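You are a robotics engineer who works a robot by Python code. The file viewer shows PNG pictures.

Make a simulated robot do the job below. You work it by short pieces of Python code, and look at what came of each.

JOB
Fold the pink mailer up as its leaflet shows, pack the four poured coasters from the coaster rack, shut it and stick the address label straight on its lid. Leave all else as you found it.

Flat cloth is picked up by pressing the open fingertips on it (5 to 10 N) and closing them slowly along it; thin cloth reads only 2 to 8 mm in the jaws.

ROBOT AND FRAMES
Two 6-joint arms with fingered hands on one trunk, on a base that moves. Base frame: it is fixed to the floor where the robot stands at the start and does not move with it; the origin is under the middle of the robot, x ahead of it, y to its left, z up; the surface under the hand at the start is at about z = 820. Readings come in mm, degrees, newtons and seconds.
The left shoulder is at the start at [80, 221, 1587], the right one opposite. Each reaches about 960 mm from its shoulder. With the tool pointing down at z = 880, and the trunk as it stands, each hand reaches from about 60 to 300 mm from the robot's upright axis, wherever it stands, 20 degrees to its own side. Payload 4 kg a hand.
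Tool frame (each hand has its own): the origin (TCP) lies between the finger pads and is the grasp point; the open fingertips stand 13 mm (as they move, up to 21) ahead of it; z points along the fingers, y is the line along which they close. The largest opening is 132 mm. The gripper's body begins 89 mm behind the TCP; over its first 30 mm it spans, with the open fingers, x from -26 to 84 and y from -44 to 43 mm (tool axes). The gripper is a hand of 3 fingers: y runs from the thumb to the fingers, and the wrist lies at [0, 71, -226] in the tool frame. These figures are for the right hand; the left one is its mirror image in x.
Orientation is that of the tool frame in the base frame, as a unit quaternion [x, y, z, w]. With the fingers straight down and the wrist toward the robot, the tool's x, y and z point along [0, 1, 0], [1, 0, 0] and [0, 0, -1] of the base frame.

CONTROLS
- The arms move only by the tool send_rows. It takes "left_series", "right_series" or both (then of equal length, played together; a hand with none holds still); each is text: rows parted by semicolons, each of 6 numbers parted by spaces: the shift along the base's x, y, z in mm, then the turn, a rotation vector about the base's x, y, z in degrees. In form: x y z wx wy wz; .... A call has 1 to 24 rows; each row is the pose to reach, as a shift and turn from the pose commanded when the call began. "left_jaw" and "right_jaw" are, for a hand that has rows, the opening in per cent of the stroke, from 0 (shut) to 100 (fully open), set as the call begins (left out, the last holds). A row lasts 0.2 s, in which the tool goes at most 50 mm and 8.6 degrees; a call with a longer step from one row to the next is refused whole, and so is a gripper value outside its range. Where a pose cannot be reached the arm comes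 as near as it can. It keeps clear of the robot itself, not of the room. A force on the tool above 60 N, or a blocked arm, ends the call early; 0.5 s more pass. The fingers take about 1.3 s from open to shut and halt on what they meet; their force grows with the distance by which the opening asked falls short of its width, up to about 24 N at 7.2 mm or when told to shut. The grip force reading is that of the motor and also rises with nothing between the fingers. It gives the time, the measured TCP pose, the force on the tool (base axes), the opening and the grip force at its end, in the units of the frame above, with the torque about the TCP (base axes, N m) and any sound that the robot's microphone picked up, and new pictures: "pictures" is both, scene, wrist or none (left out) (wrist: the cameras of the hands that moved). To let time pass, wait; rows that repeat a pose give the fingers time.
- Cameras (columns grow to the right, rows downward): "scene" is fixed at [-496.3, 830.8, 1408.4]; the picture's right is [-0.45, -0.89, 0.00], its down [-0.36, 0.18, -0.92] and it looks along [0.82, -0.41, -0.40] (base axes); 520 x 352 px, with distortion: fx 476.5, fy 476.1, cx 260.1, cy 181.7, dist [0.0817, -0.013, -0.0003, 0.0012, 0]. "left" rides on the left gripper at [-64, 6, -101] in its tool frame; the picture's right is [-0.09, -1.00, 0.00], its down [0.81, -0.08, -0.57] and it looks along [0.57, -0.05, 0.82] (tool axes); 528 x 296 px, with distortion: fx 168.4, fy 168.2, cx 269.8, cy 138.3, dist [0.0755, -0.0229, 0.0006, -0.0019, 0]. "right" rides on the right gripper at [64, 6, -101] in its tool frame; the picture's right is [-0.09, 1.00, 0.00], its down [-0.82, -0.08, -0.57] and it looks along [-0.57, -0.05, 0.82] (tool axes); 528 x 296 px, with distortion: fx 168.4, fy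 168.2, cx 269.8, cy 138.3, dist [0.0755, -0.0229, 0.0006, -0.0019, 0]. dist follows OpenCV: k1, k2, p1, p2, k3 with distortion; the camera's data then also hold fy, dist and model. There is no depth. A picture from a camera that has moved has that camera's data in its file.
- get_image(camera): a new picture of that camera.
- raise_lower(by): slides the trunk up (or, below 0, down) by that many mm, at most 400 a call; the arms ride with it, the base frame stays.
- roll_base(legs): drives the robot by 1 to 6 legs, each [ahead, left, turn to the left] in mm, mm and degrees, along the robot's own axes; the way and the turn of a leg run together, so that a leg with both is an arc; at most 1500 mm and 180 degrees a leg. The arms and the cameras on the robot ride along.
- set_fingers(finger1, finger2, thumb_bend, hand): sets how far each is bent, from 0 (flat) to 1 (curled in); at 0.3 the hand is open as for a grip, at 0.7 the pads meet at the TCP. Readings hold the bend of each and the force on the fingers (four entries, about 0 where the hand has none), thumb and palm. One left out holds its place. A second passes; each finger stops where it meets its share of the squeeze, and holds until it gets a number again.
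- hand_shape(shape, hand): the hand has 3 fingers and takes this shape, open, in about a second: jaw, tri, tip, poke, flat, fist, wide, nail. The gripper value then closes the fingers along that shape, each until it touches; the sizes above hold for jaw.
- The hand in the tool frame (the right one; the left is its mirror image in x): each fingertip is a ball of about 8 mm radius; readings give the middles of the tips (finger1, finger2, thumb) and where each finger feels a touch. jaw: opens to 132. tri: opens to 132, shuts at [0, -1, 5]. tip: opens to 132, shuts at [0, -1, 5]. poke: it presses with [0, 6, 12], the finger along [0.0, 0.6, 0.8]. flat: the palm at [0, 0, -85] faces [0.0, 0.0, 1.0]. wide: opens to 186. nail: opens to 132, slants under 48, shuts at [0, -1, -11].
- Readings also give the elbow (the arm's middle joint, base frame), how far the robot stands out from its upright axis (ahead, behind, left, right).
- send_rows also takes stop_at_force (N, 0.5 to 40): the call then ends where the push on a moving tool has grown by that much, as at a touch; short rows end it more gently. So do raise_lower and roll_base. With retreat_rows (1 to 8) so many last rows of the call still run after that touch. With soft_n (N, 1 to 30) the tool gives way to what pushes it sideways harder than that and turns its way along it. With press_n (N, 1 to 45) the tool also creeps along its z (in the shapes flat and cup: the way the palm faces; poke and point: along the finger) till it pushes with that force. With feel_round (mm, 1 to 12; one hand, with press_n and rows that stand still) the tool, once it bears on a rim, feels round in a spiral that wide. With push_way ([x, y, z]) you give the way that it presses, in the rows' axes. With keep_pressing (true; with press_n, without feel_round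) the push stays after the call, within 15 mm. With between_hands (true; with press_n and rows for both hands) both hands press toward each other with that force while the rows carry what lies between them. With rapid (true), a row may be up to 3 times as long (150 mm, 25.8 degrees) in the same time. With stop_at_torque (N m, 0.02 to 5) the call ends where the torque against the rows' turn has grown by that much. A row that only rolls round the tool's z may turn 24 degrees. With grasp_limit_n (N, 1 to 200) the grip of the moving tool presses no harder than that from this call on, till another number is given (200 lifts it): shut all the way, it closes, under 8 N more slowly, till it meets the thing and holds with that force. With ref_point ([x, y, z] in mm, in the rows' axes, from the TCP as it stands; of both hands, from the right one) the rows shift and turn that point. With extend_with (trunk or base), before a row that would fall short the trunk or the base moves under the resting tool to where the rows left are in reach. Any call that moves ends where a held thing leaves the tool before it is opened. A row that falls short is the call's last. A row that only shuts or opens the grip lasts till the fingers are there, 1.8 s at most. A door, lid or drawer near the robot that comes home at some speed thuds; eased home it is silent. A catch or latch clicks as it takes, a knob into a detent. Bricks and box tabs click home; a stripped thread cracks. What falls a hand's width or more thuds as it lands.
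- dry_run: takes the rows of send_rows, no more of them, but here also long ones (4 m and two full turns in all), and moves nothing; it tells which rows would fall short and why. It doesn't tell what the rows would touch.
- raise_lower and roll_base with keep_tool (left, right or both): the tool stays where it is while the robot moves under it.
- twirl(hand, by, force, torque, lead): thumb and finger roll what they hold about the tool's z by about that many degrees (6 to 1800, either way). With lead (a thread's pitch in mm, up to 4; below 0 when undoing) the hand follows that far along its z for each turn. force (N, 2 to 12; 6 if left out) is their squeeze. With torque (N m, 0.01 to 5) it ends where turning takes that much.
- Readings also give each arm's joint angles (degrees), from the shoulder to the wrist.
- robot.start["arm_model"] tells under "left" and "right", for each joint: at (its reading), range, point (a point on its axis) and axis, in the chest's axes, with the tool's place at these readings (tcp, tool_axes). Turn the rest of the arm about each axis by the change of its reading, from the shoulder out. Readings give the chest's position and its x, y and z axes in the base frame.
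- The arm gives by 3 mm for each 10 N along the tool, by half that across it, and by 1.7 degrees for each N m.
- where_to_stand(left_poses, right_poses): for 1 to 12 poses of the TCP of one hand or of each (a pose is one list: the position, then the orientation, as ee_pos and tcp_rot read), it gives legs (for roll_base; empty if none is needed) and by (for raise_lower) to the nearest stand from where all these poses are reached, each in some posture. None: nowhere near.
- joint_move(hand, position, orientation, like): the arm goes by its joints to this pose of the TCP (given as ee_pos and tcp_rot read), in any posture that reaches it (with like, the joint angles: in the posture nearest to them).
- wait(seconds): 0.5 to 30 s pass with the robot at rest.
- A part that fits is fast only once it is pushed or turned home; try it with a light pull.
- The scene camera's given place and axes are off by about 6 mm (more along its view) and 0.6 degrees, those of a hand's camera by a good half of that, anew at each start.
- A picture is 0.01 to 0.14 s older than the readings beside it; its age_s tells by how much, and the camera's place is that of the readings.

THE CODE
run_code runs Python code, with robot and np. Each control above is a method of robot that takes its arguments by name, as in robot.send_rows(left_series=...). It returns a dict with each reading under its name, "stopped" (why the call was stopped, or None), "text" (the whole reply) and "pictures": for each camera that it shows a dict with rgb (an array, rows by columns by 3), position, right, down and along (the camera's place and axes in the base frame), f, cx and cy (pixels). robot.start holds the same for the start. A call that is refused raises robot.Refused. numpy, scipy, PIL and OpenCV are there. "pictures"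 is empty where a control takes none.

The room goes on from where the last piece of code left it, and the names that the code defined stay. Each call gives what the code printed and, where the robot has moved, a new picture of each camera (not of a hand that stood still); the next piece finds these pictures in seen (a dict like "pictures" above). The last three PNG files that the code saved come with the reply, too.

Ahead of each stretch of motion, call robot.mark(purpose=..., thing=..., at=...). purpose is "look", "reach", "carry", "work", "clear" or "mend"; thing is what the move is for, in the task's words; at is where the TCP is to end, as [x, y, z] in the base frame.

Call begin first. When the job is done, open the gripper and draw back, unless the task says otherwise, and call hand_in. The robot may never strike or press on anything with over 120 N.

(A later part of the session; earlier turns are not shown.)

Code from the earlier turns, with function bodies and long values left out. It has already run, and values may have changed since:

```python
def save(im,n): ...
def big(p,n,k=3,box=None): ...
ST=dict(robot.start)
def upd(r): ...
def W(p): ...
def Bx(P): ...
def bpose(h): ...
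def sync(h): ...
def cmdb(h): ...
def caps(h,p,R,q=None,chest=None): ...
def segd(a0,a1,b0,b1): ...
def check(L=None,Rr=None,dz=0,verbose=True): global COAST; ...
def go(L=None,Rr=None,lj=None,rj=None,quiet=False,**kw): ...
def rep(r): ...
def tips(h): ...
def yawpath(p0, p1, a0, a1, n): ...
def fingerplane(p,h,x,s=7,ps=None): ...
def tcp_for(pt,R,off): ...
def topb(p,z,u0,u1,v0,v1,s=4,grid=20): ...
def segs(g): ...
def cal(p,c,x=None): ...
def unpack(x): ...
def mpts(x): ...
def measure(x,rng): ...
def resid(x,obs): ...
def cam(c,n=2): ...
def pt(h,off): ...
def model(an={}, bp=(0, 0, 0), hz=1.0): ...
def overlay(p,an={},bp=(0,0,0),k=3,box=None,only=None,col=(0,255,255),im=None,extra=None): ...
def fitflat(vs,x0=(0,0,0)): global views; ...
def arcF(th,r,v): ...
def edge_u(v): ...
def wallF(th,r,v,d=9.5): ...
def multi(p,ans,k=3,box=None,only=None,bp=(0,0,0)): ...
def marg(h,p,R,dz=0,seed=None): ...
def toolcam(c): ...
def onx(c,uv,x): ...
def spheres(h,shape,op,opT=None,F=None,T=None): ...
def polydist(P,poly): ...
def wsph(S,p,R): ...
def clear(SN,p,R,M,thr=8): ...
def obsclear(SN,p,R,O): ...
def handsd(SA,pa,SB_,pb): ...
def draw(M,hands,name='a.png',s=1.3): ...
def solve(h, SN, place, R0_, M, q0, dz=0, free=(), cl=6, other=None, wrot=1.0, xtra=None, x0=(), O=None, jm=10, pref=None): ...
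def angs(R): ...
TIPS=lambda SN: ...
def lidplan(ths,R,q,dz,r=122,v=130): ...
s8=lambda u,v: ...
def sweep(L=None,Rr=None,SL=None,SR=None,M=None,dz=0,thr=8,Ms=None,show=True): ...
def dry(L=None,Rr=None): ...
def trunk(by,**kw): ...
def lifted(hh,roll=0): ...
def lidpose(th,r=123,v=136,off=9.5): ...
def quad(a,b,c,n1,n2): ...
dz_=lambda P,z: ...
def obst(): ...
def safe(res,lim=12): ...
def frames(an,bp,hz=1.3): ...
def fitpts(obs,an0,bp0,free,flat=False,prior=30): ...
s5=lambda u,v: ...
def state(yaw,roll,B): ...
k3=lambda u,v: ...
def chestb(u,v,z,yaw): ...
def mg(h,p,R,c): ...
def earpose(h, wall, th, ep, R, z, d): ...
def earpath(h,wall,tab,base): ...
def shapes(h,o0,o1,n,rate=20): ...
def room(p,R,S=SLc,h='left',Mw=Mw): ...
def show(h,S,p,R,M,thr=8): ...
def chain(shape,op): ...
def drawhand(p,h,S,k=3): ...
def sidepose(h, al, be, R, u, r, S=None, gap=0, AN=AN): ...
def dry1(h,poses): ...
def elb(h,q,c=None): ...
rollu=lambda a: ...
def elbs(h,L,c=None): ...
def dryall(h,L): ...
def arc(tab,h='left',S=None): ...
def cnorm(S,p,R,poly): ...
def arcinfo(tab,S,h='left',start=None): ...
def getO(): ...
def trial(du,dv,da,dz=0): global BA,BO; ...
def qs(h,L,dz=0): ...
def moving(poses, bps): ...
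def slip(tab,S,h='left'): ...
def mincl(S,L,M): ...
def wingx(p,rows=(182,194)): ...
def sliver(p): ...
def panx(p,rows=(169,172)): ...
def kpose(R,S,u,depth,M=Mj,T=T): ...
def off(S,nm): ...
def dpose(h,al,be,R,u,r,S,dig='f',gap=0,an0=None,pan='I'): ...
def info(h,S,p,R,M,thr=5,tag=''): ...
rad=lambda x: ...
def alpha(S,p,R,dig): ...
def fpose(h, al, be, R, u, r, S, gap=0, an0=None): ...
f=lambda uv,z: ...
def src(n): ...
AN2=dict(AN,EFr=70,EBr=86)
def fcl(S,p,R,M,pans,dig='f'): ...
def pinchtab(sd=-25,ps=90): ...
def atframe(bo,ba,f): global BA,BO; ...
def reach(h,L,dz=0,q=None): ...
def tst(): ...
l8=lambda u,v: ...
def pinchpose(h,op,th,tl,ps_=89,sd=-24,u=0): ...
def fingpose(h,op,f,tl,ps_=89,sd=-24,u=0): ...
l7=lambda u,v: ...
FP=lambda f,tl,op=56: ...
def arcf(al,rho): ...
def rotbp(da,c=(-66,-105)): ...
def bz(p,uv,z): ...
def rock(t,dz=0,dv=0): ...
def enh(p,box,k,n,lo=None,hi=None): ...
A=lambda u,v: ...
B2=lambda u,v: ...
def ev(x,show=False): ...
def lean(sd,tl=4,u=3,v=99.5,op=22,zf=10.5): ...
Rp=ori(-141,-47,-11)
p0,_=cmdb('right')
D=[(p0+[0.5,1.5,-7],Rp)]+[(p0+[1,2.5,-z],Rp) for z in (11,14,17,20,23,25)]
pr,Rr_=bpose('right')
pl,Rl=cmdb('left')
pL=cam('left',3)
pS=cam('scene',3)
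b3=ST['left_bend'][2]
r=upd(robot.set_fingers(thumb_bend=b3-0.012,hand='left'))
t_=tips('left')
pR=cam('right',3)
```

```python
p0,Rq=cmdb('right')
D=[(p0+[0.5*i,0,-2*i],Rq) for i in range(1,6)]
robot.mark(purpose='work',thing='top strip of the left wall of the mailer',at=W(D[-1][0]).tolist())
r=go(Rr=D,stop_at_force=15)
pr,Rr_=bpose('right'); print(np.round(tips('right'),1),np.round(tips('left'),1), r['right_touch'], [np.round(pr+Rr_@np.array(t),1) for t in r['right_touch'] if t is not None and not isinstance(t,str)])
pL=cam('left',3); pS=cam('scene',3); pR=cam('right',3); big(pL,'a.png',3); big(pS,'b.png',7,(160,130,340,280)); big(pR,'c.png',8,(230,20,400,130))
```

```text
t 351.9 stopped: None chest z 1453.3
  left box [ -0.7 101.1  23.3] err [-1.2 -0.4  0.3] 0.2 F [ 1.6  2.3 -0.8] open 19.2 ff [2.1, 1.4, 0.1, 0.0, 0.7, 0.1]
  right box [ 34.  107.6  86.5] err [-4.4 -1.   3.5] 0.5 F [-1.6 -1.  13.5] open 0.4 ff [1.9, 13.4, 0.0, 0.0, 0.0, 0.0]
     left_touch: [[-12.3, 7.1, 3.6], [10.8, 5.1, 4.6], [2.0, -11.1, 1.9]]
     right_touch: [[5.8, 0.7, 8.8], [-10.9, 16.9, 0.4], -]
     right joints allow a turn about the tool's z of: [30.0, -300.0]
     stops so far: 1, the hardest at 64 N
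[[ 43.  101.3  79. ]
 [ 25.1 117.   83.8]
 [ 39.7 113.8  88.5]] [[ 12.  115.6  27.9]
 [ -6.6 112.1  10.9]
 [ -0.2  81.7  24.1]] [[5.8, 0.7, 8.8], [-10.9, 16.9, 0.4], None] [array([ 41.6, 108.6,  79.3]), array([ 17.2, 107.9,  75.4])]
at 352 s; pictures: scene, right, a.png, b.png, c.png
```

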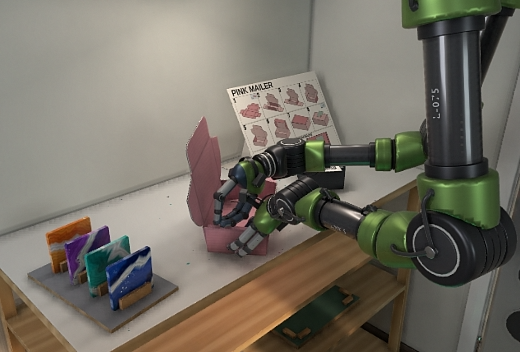

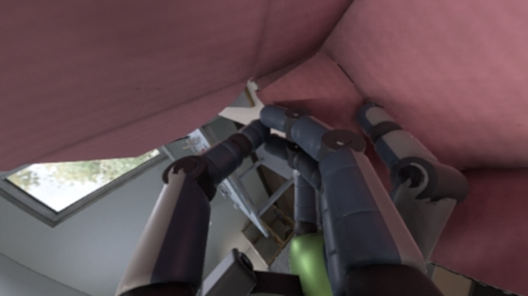

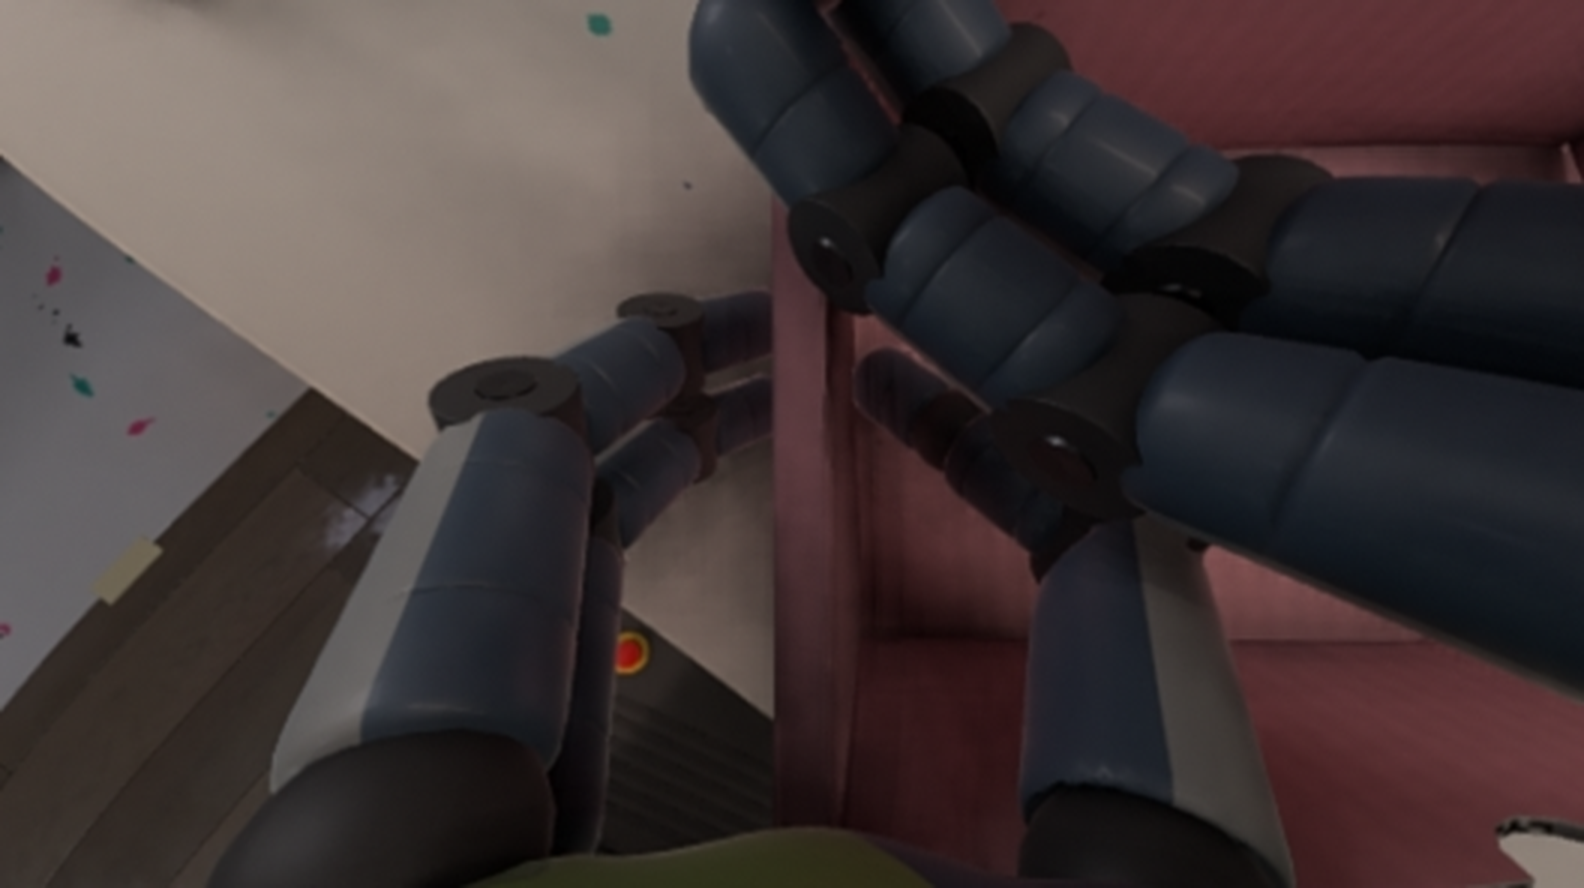

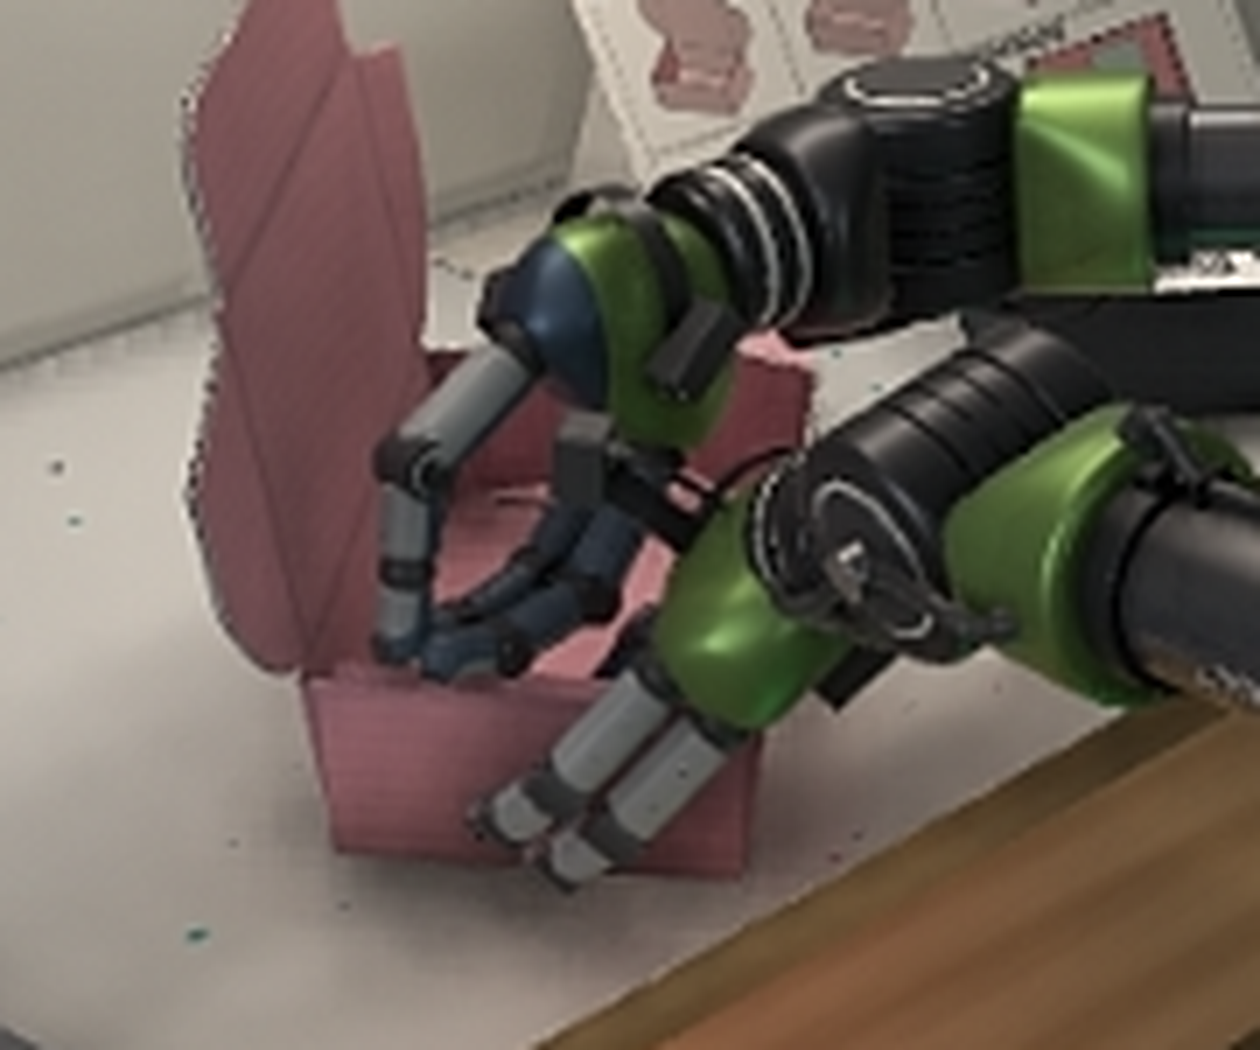

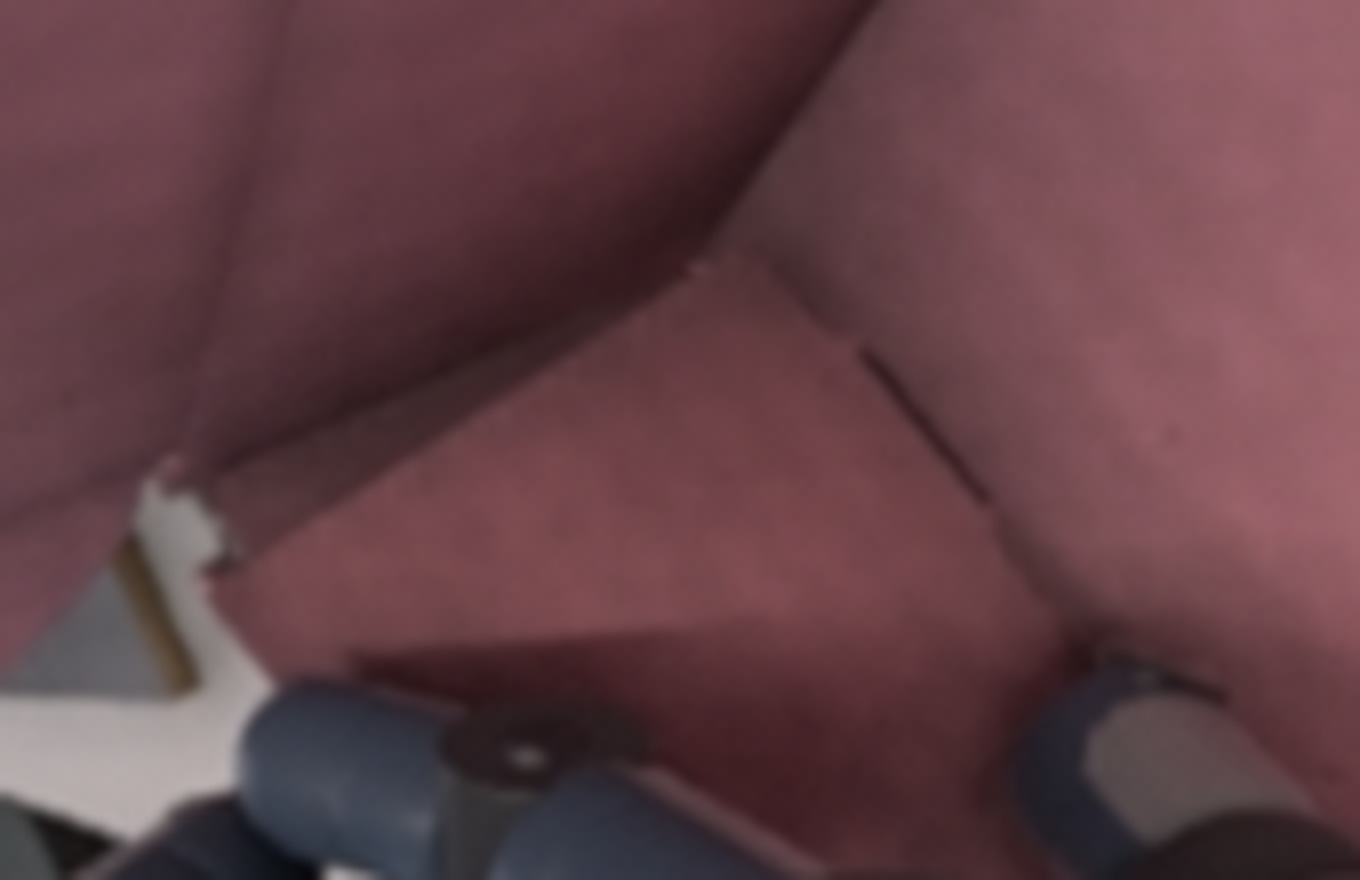

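```python
p0,Rq=cmdb('right')
D=[(p0+[0,-3.5,0],Rq),(p0+[0,-7,0],Rq),(p0+[0,-9,0],Rq)]
r=go(Rr=D)
pr,Rr_=bpose('right'); print(np.round(tips('right'),1),np.round(tips('left'),1), [np.round(pr+Rr_@np.array(t),1) for t in r['right_touch'] if t is not None and not isinstance(t,str)])
pL=cam('left',3); pS=cam('scene',3); pR=cam('right',3); big(pL,'a.png',3); big(pS,'b.png',7,(160,130,340,280)); big(pR,'c.png',8,(230,20,400,130))
```

```text
t 352.8 stopped: None chest z 1453.4
  left box [-1.000e-01  1.005e+02  2.310e+01] err [-0.6 -1.   0.1] 0.2 F [ 0.8  0.5 -0.3] open 18.3 ff [0.7, 1.0, 0.0, 0.0, 1.1, 0.1]
  right box [ 35.3 100.7  85.8] err [-3.1  1.1  2.8] 0.3 F [-2.7 -1.8 15. ] open 0.5 ff [2.0, 14.7, 0.1, 0.0, 0.0, 0.0]
     left_touch: [[-11.9, 5.3, 5.1], [10.9, 4.8, 5.0], [1.6, -10.6, 1.1]]
     right_touch: [[7.0, 1.3, 9.3], [-11.3, 18.5, 0.6], -]
     right joints allow a turn about the tool's z of: [40.0, -300.0]
     stops so far: 1, the hardest at 64 N
[[ 44.3  94.4  78.3]
 [ 26.4 110.   83.1]
 [ 41.  106.8  87.9]] [[ 12.3 113.   26.8]
 [ -6.  111.6  10.8]
 [  1.1  81.8  22.2]] [array([ 43.7, 101. ,  77.7]), array([ 17.5, 100.7,  73.4])]
at 353 s; pictures: scene, right, a.png, b.png, c.png
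```

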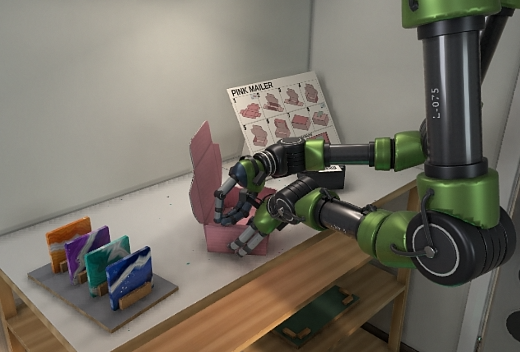

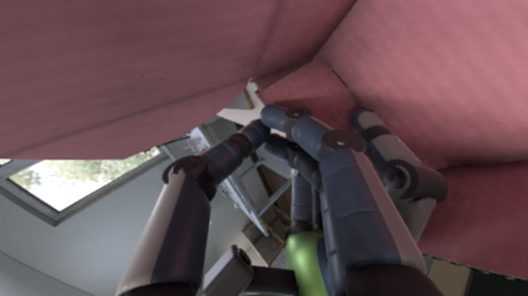

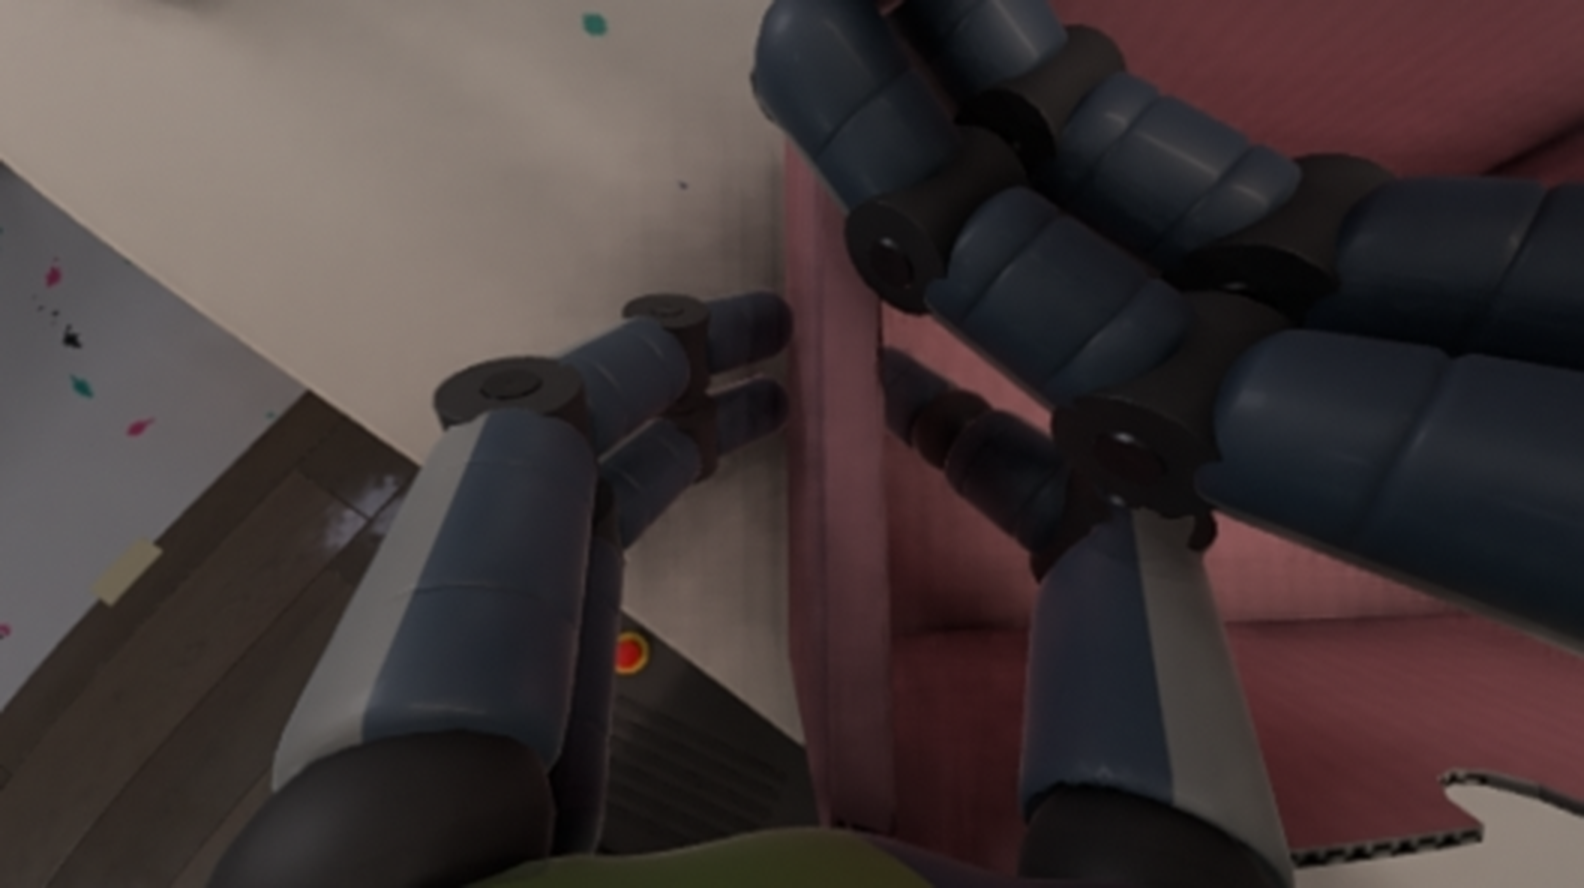

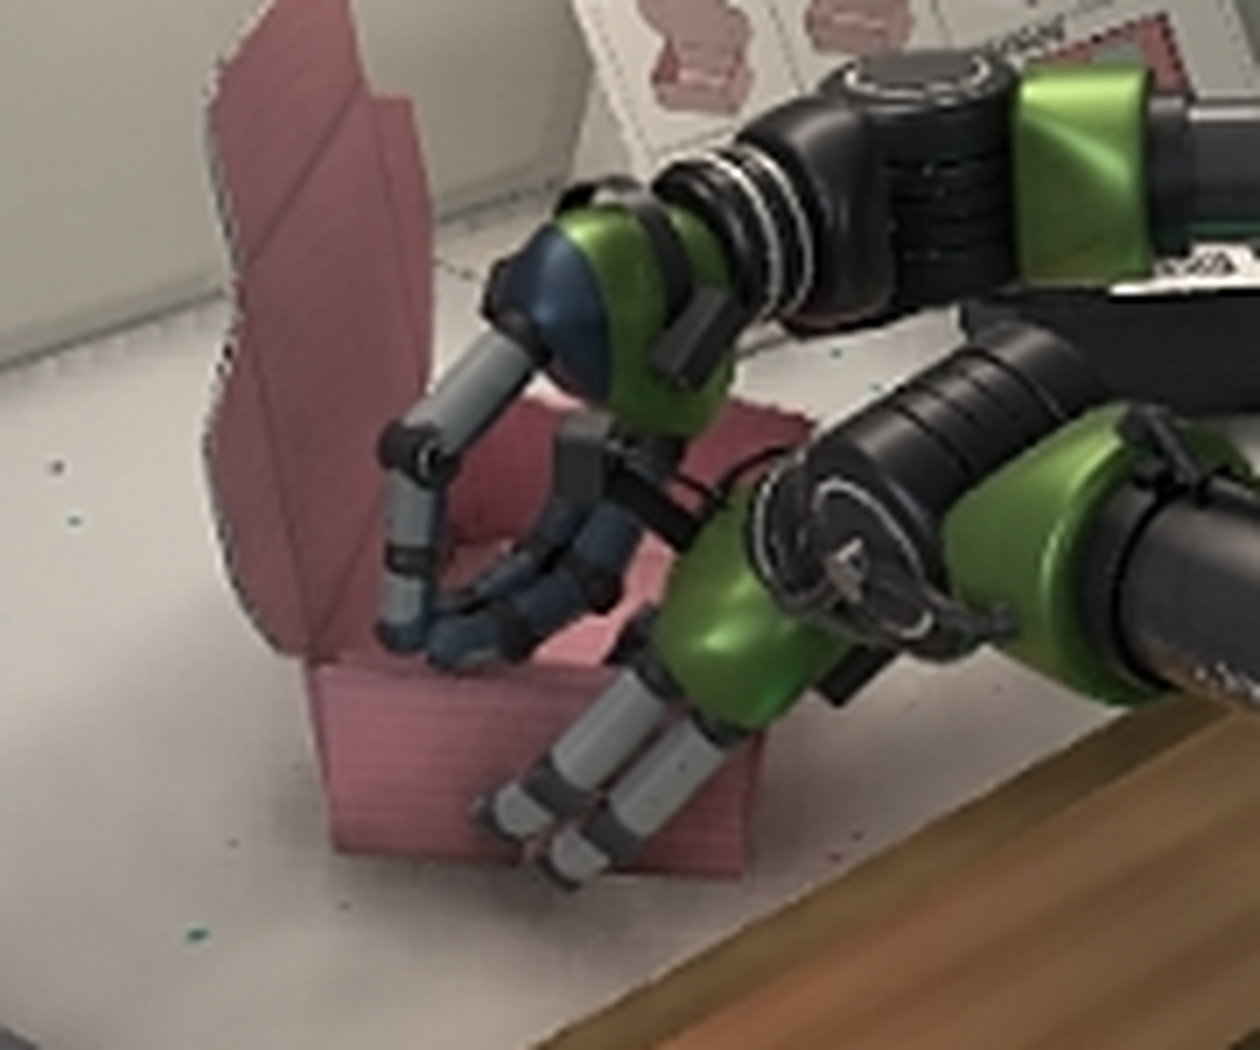

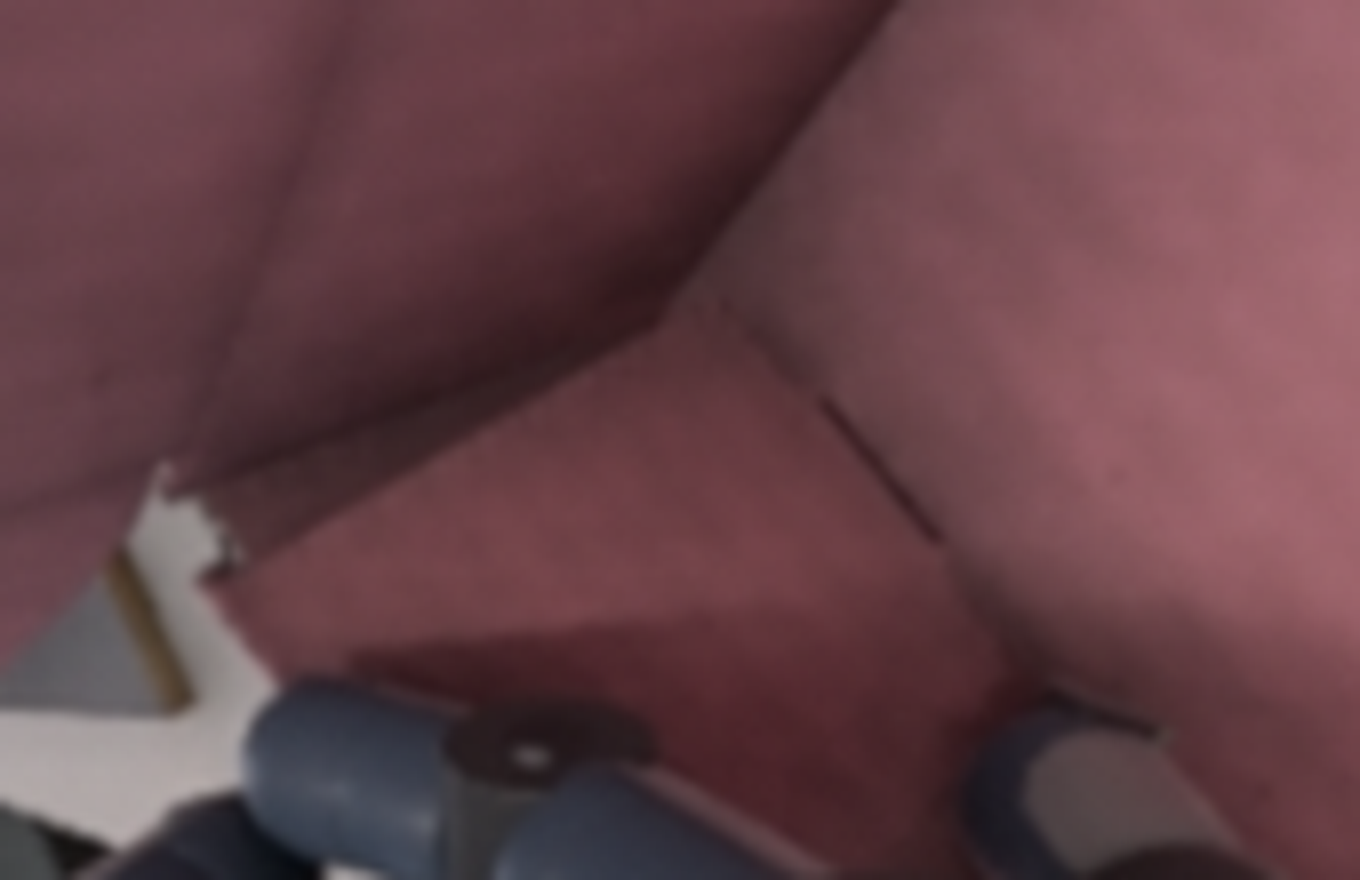

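```python
pl,Rl=cmdb('left')
robot.mark(purpose='work',thing='left inner wall of the mailer',at=W(pl).tolist())
r=go(L=[(pl+[0,-0.5,-0.5],Rl),(pl+[0,-1,-1],Rl),(pl+[0,-1,-1],Rl),(pl+[0,-1,-1],Rl)],lj=7)
t_=tips('left'); print(np.round(t_,1),(t_[0,1]+t_[1,1])/2-t_[2,1]); pr,Rr_=bpose('right'); print([np.round(pr+Rr_@np.array(t),1) for t in r['right_touch'] if t is not None and not isinstance(t,str)])
pL=cam('left',3); pS=cam('scene',3); pR=cam('right',3); big(pL,'a.png',3); big(pS,'b.png',7,(160,130,340,280)); big(pR,'c.png',8,(230,20,400,130))
```

```text
t 354.5 stopped: None chest z 1453.1
  left box [ -0.3 102.5  23.4] err [-0.9  2.   1.4] 0.2 F [-0.8  6.2  0.1] open 13.7 ff [8.3, 9.0, 0.0, 0.1, 10.8, 0.0]
  right box [ 35.4 100.9  85.6] err [-3.   1.3  2.6] 0.5 F [-0.6 -3.2 13.8] open 0.3 ff [1.5, 14.3, 0.0, 0.0, 0.0, 0.0]
     left_mean force: [-4.51, 3.62, -0.12]
     left_touch: [[-12.0, 2.6, 3.8], [10.6, 2.5, 5.4], [0.3, -7.4, 0.1]]
     right_mean force: [1.18, -2.81, 14.42]
     right_touch: [[5.8, 0.8, 9.3], [-11.9, 18.2, 0.9], -]
     left joints allow a turn about the tool's z of: [320.0, -10.0]
     stops so far: 1, the hardest at 64 N
[[ 1.140e+01  1.122e+02  2.770e+01]
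 [-6.100e+00  1.101e+02  1.210e+01]
 [-1.000e-01  8.980e+01  2.340e+01]] 21.331553392175778
[array([ 43.2, 102.2,  78. ]), array([ 17.5, 101.6,  73.3])]
at 354 s; pictures: scene, left, a.png, b.png, c.png
```

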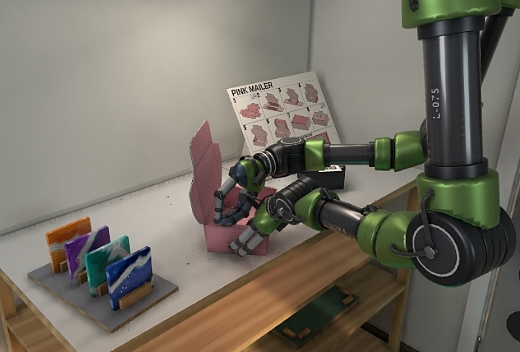

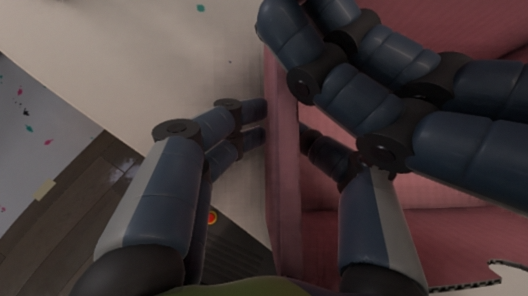

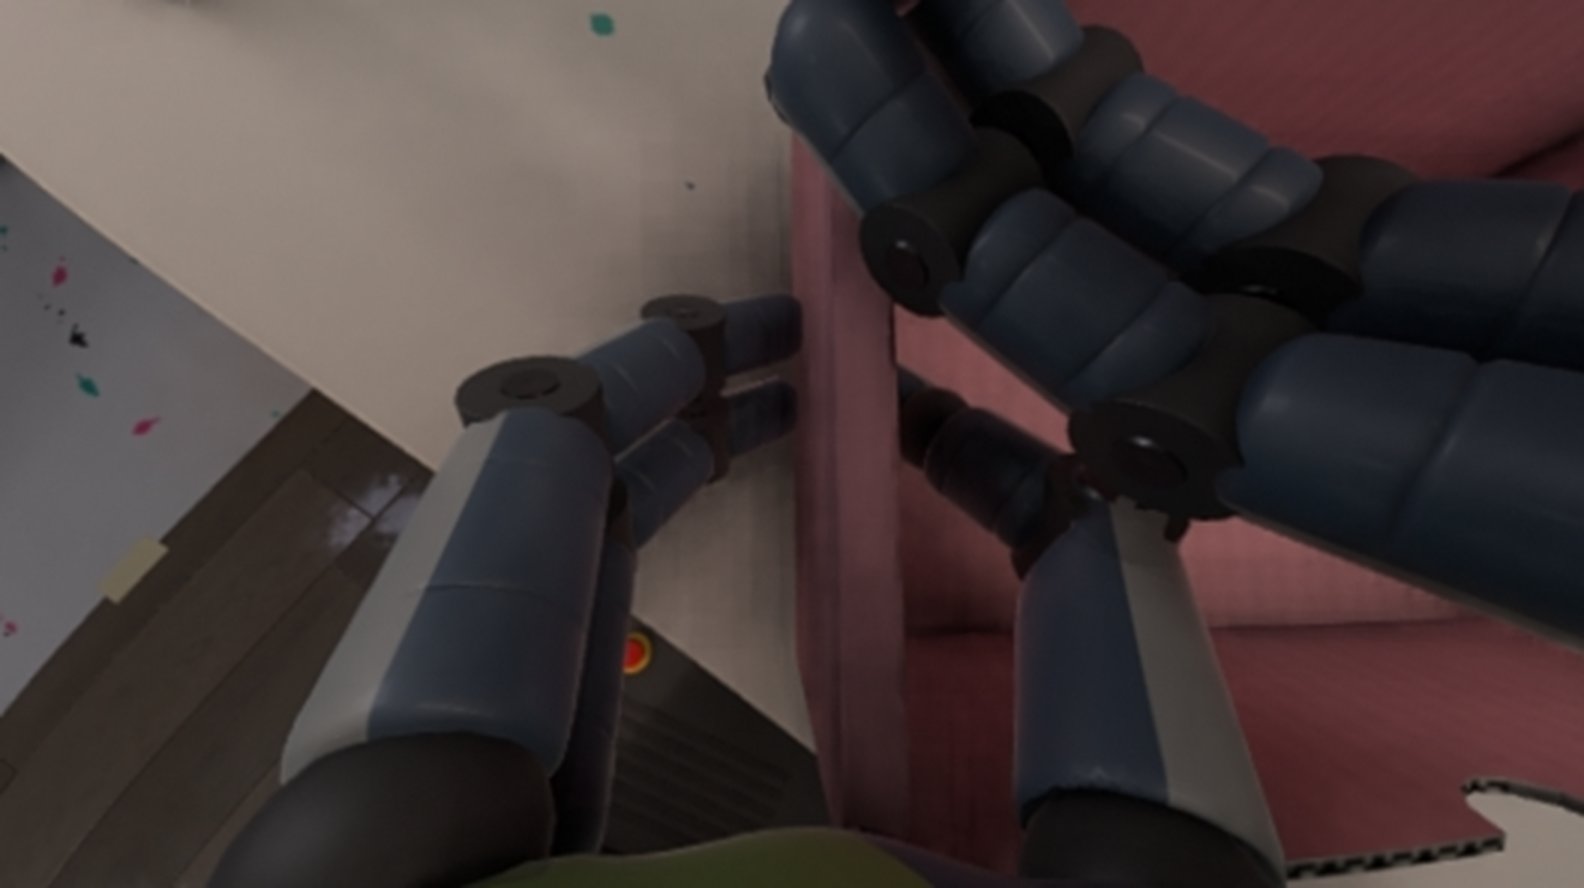

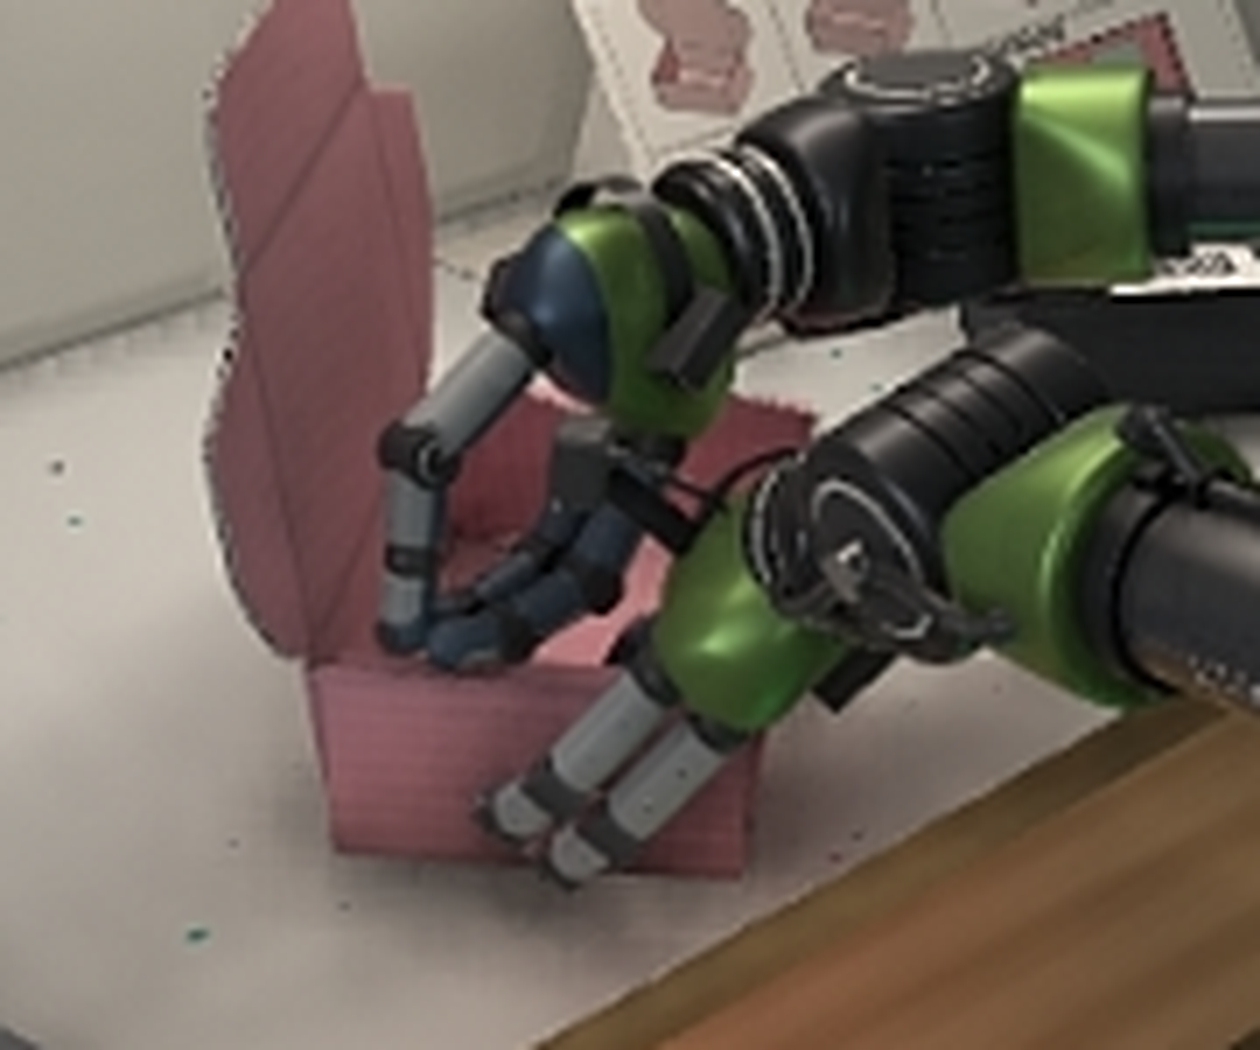

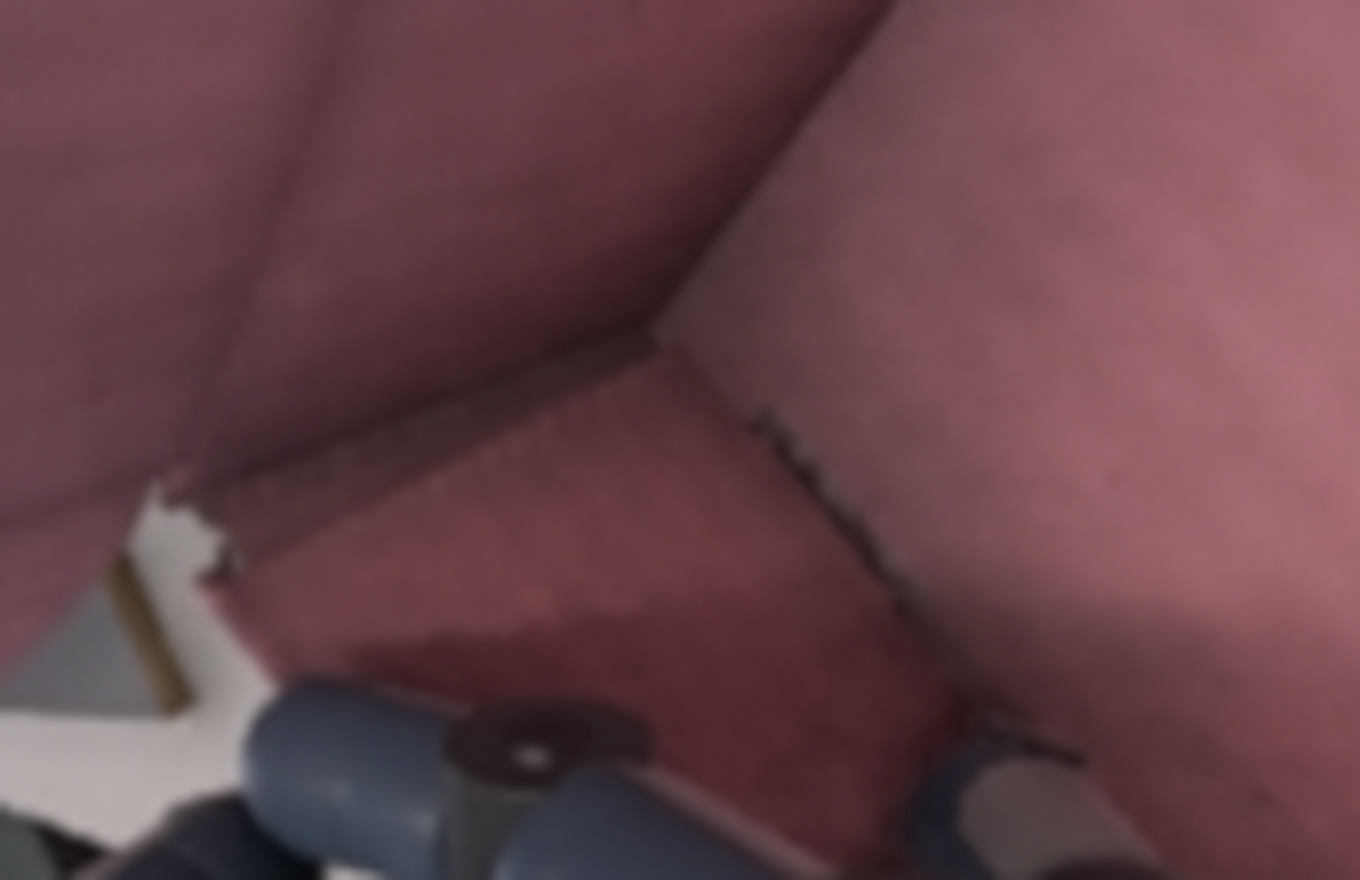

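```python
pR=cam('right',12); pL=cam('left',8); pS=cam('scene',8)
print(Bx(np.array(pR['position'])))
big(pR,'a.png',24,(240,68,285,110)); big(pL,'b.png',10,(250,215,350,296)); big(pS,'c.png',24,(195,210,240,260))
```

```text
[ 37.42150503  -7.94609456 140.2898033 ]
at 354 s; pictures: a.png, b.png, c.png
```

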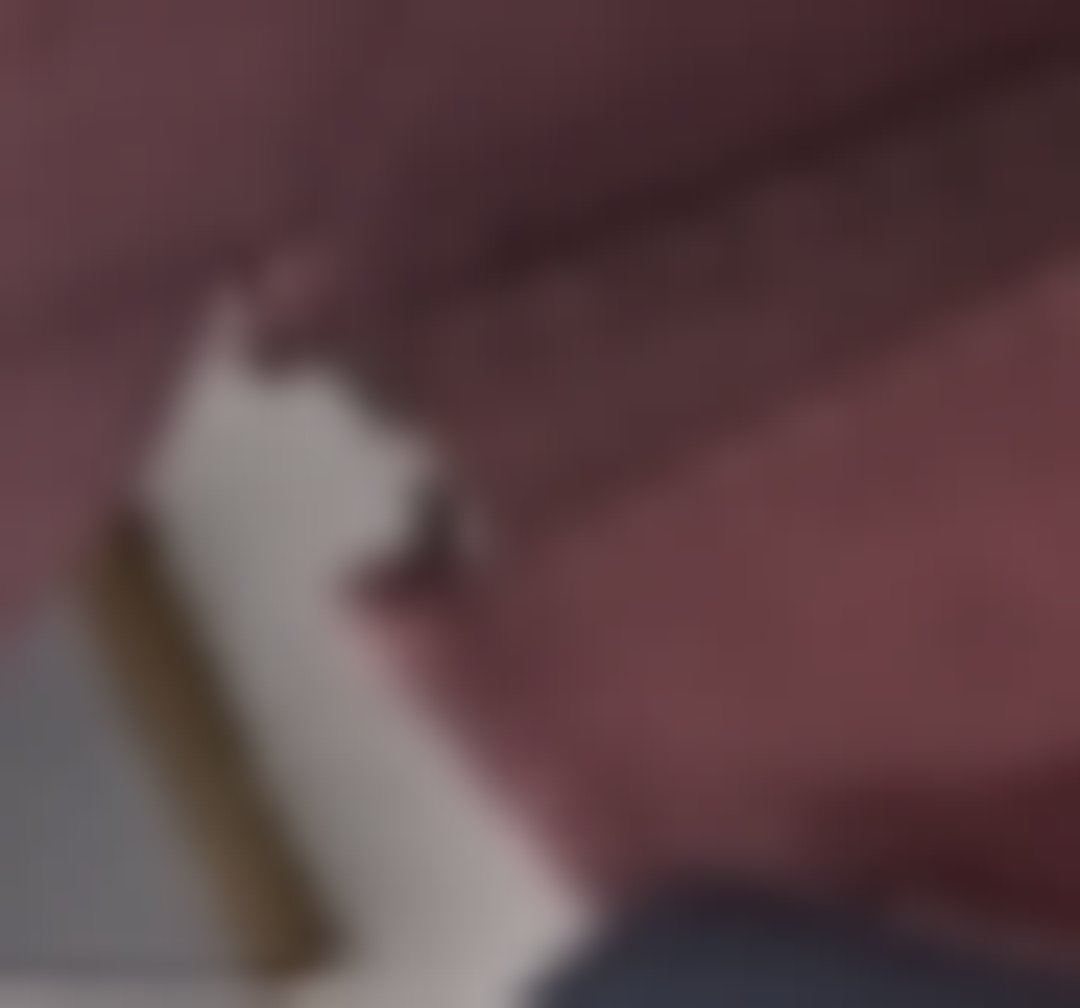

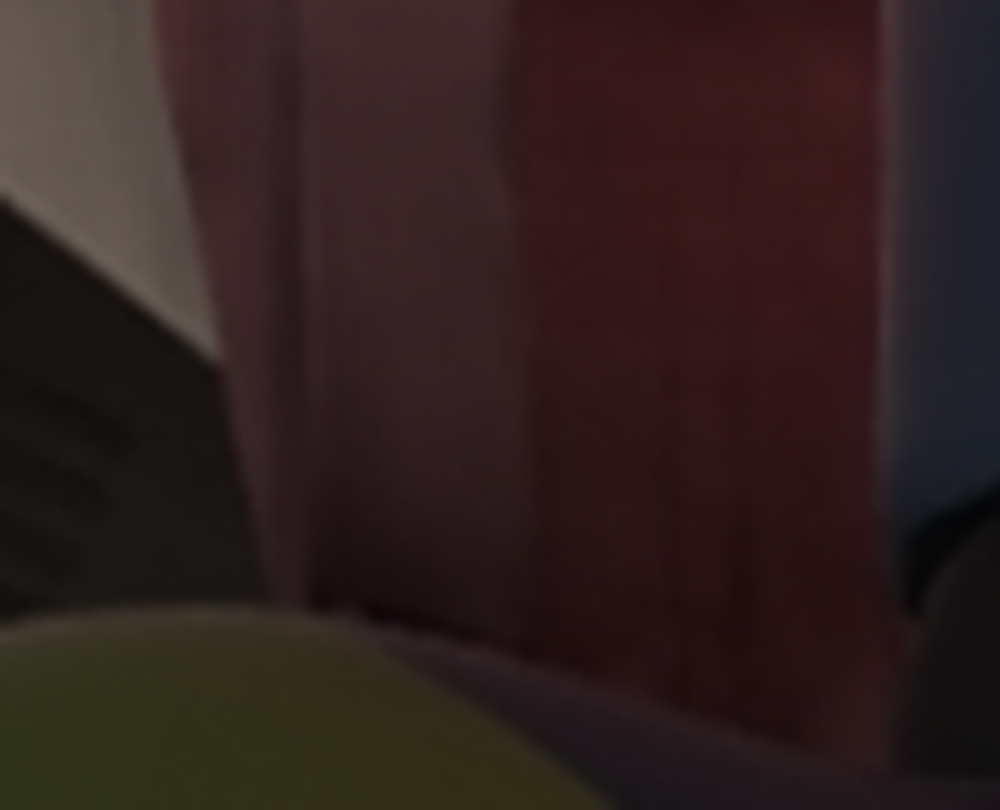

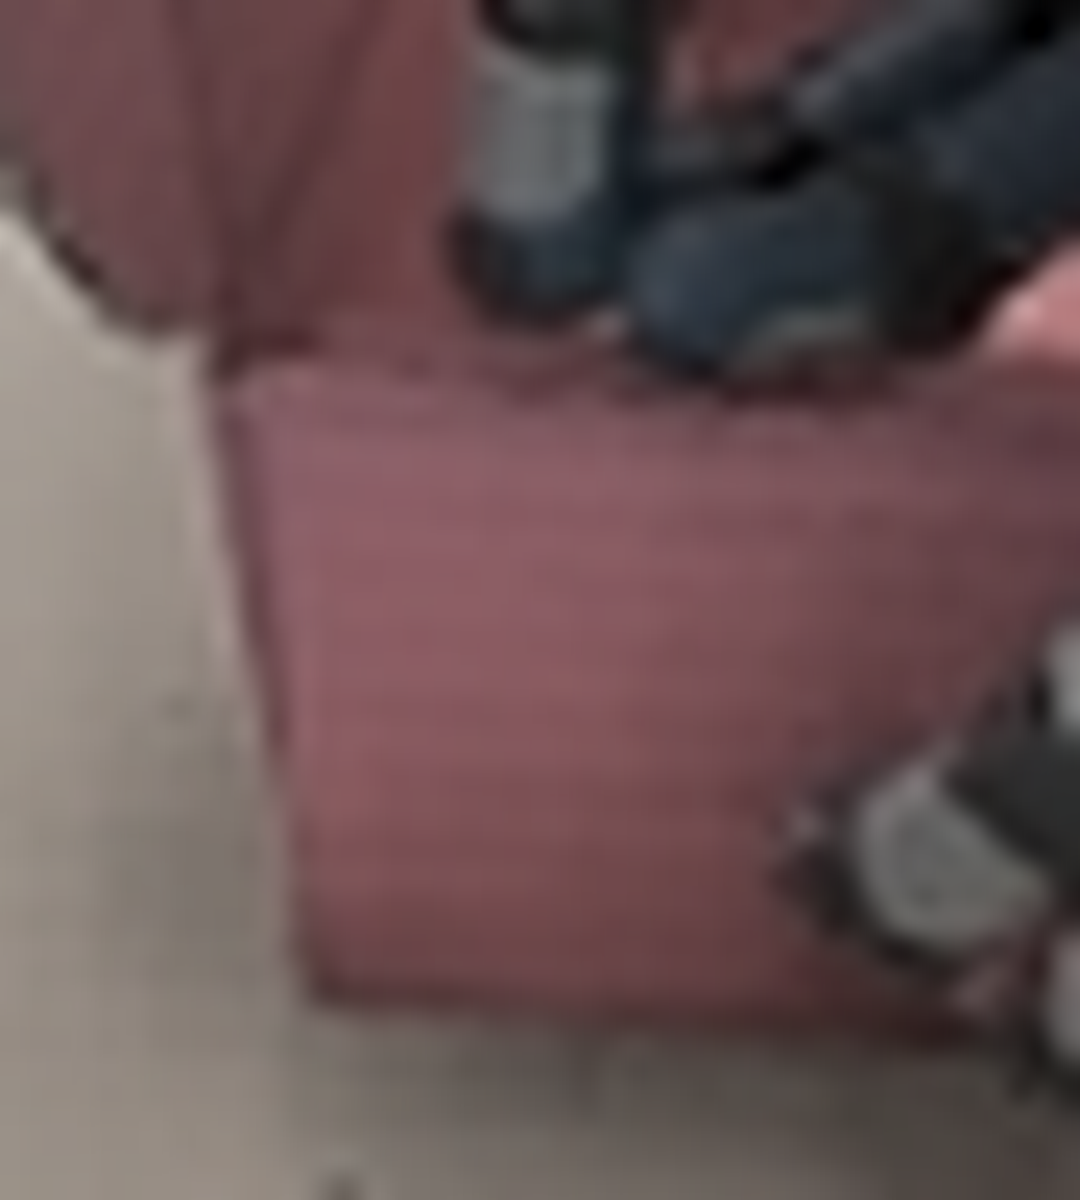

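```python
big(pL,'a.png',3); big(pR,'b.png',3); save(overlay(pS,dict(AN2,F=85,B=84,Sl=90,Il=180,EBr=70),(6,-3,3.5),k=7,box=(160,130,340,280),only=['base','F','B','L','Wl','Wr','Sl']),'c.png')
```

```text
at 354 s; pictures: a.png, b.png, c.png
```

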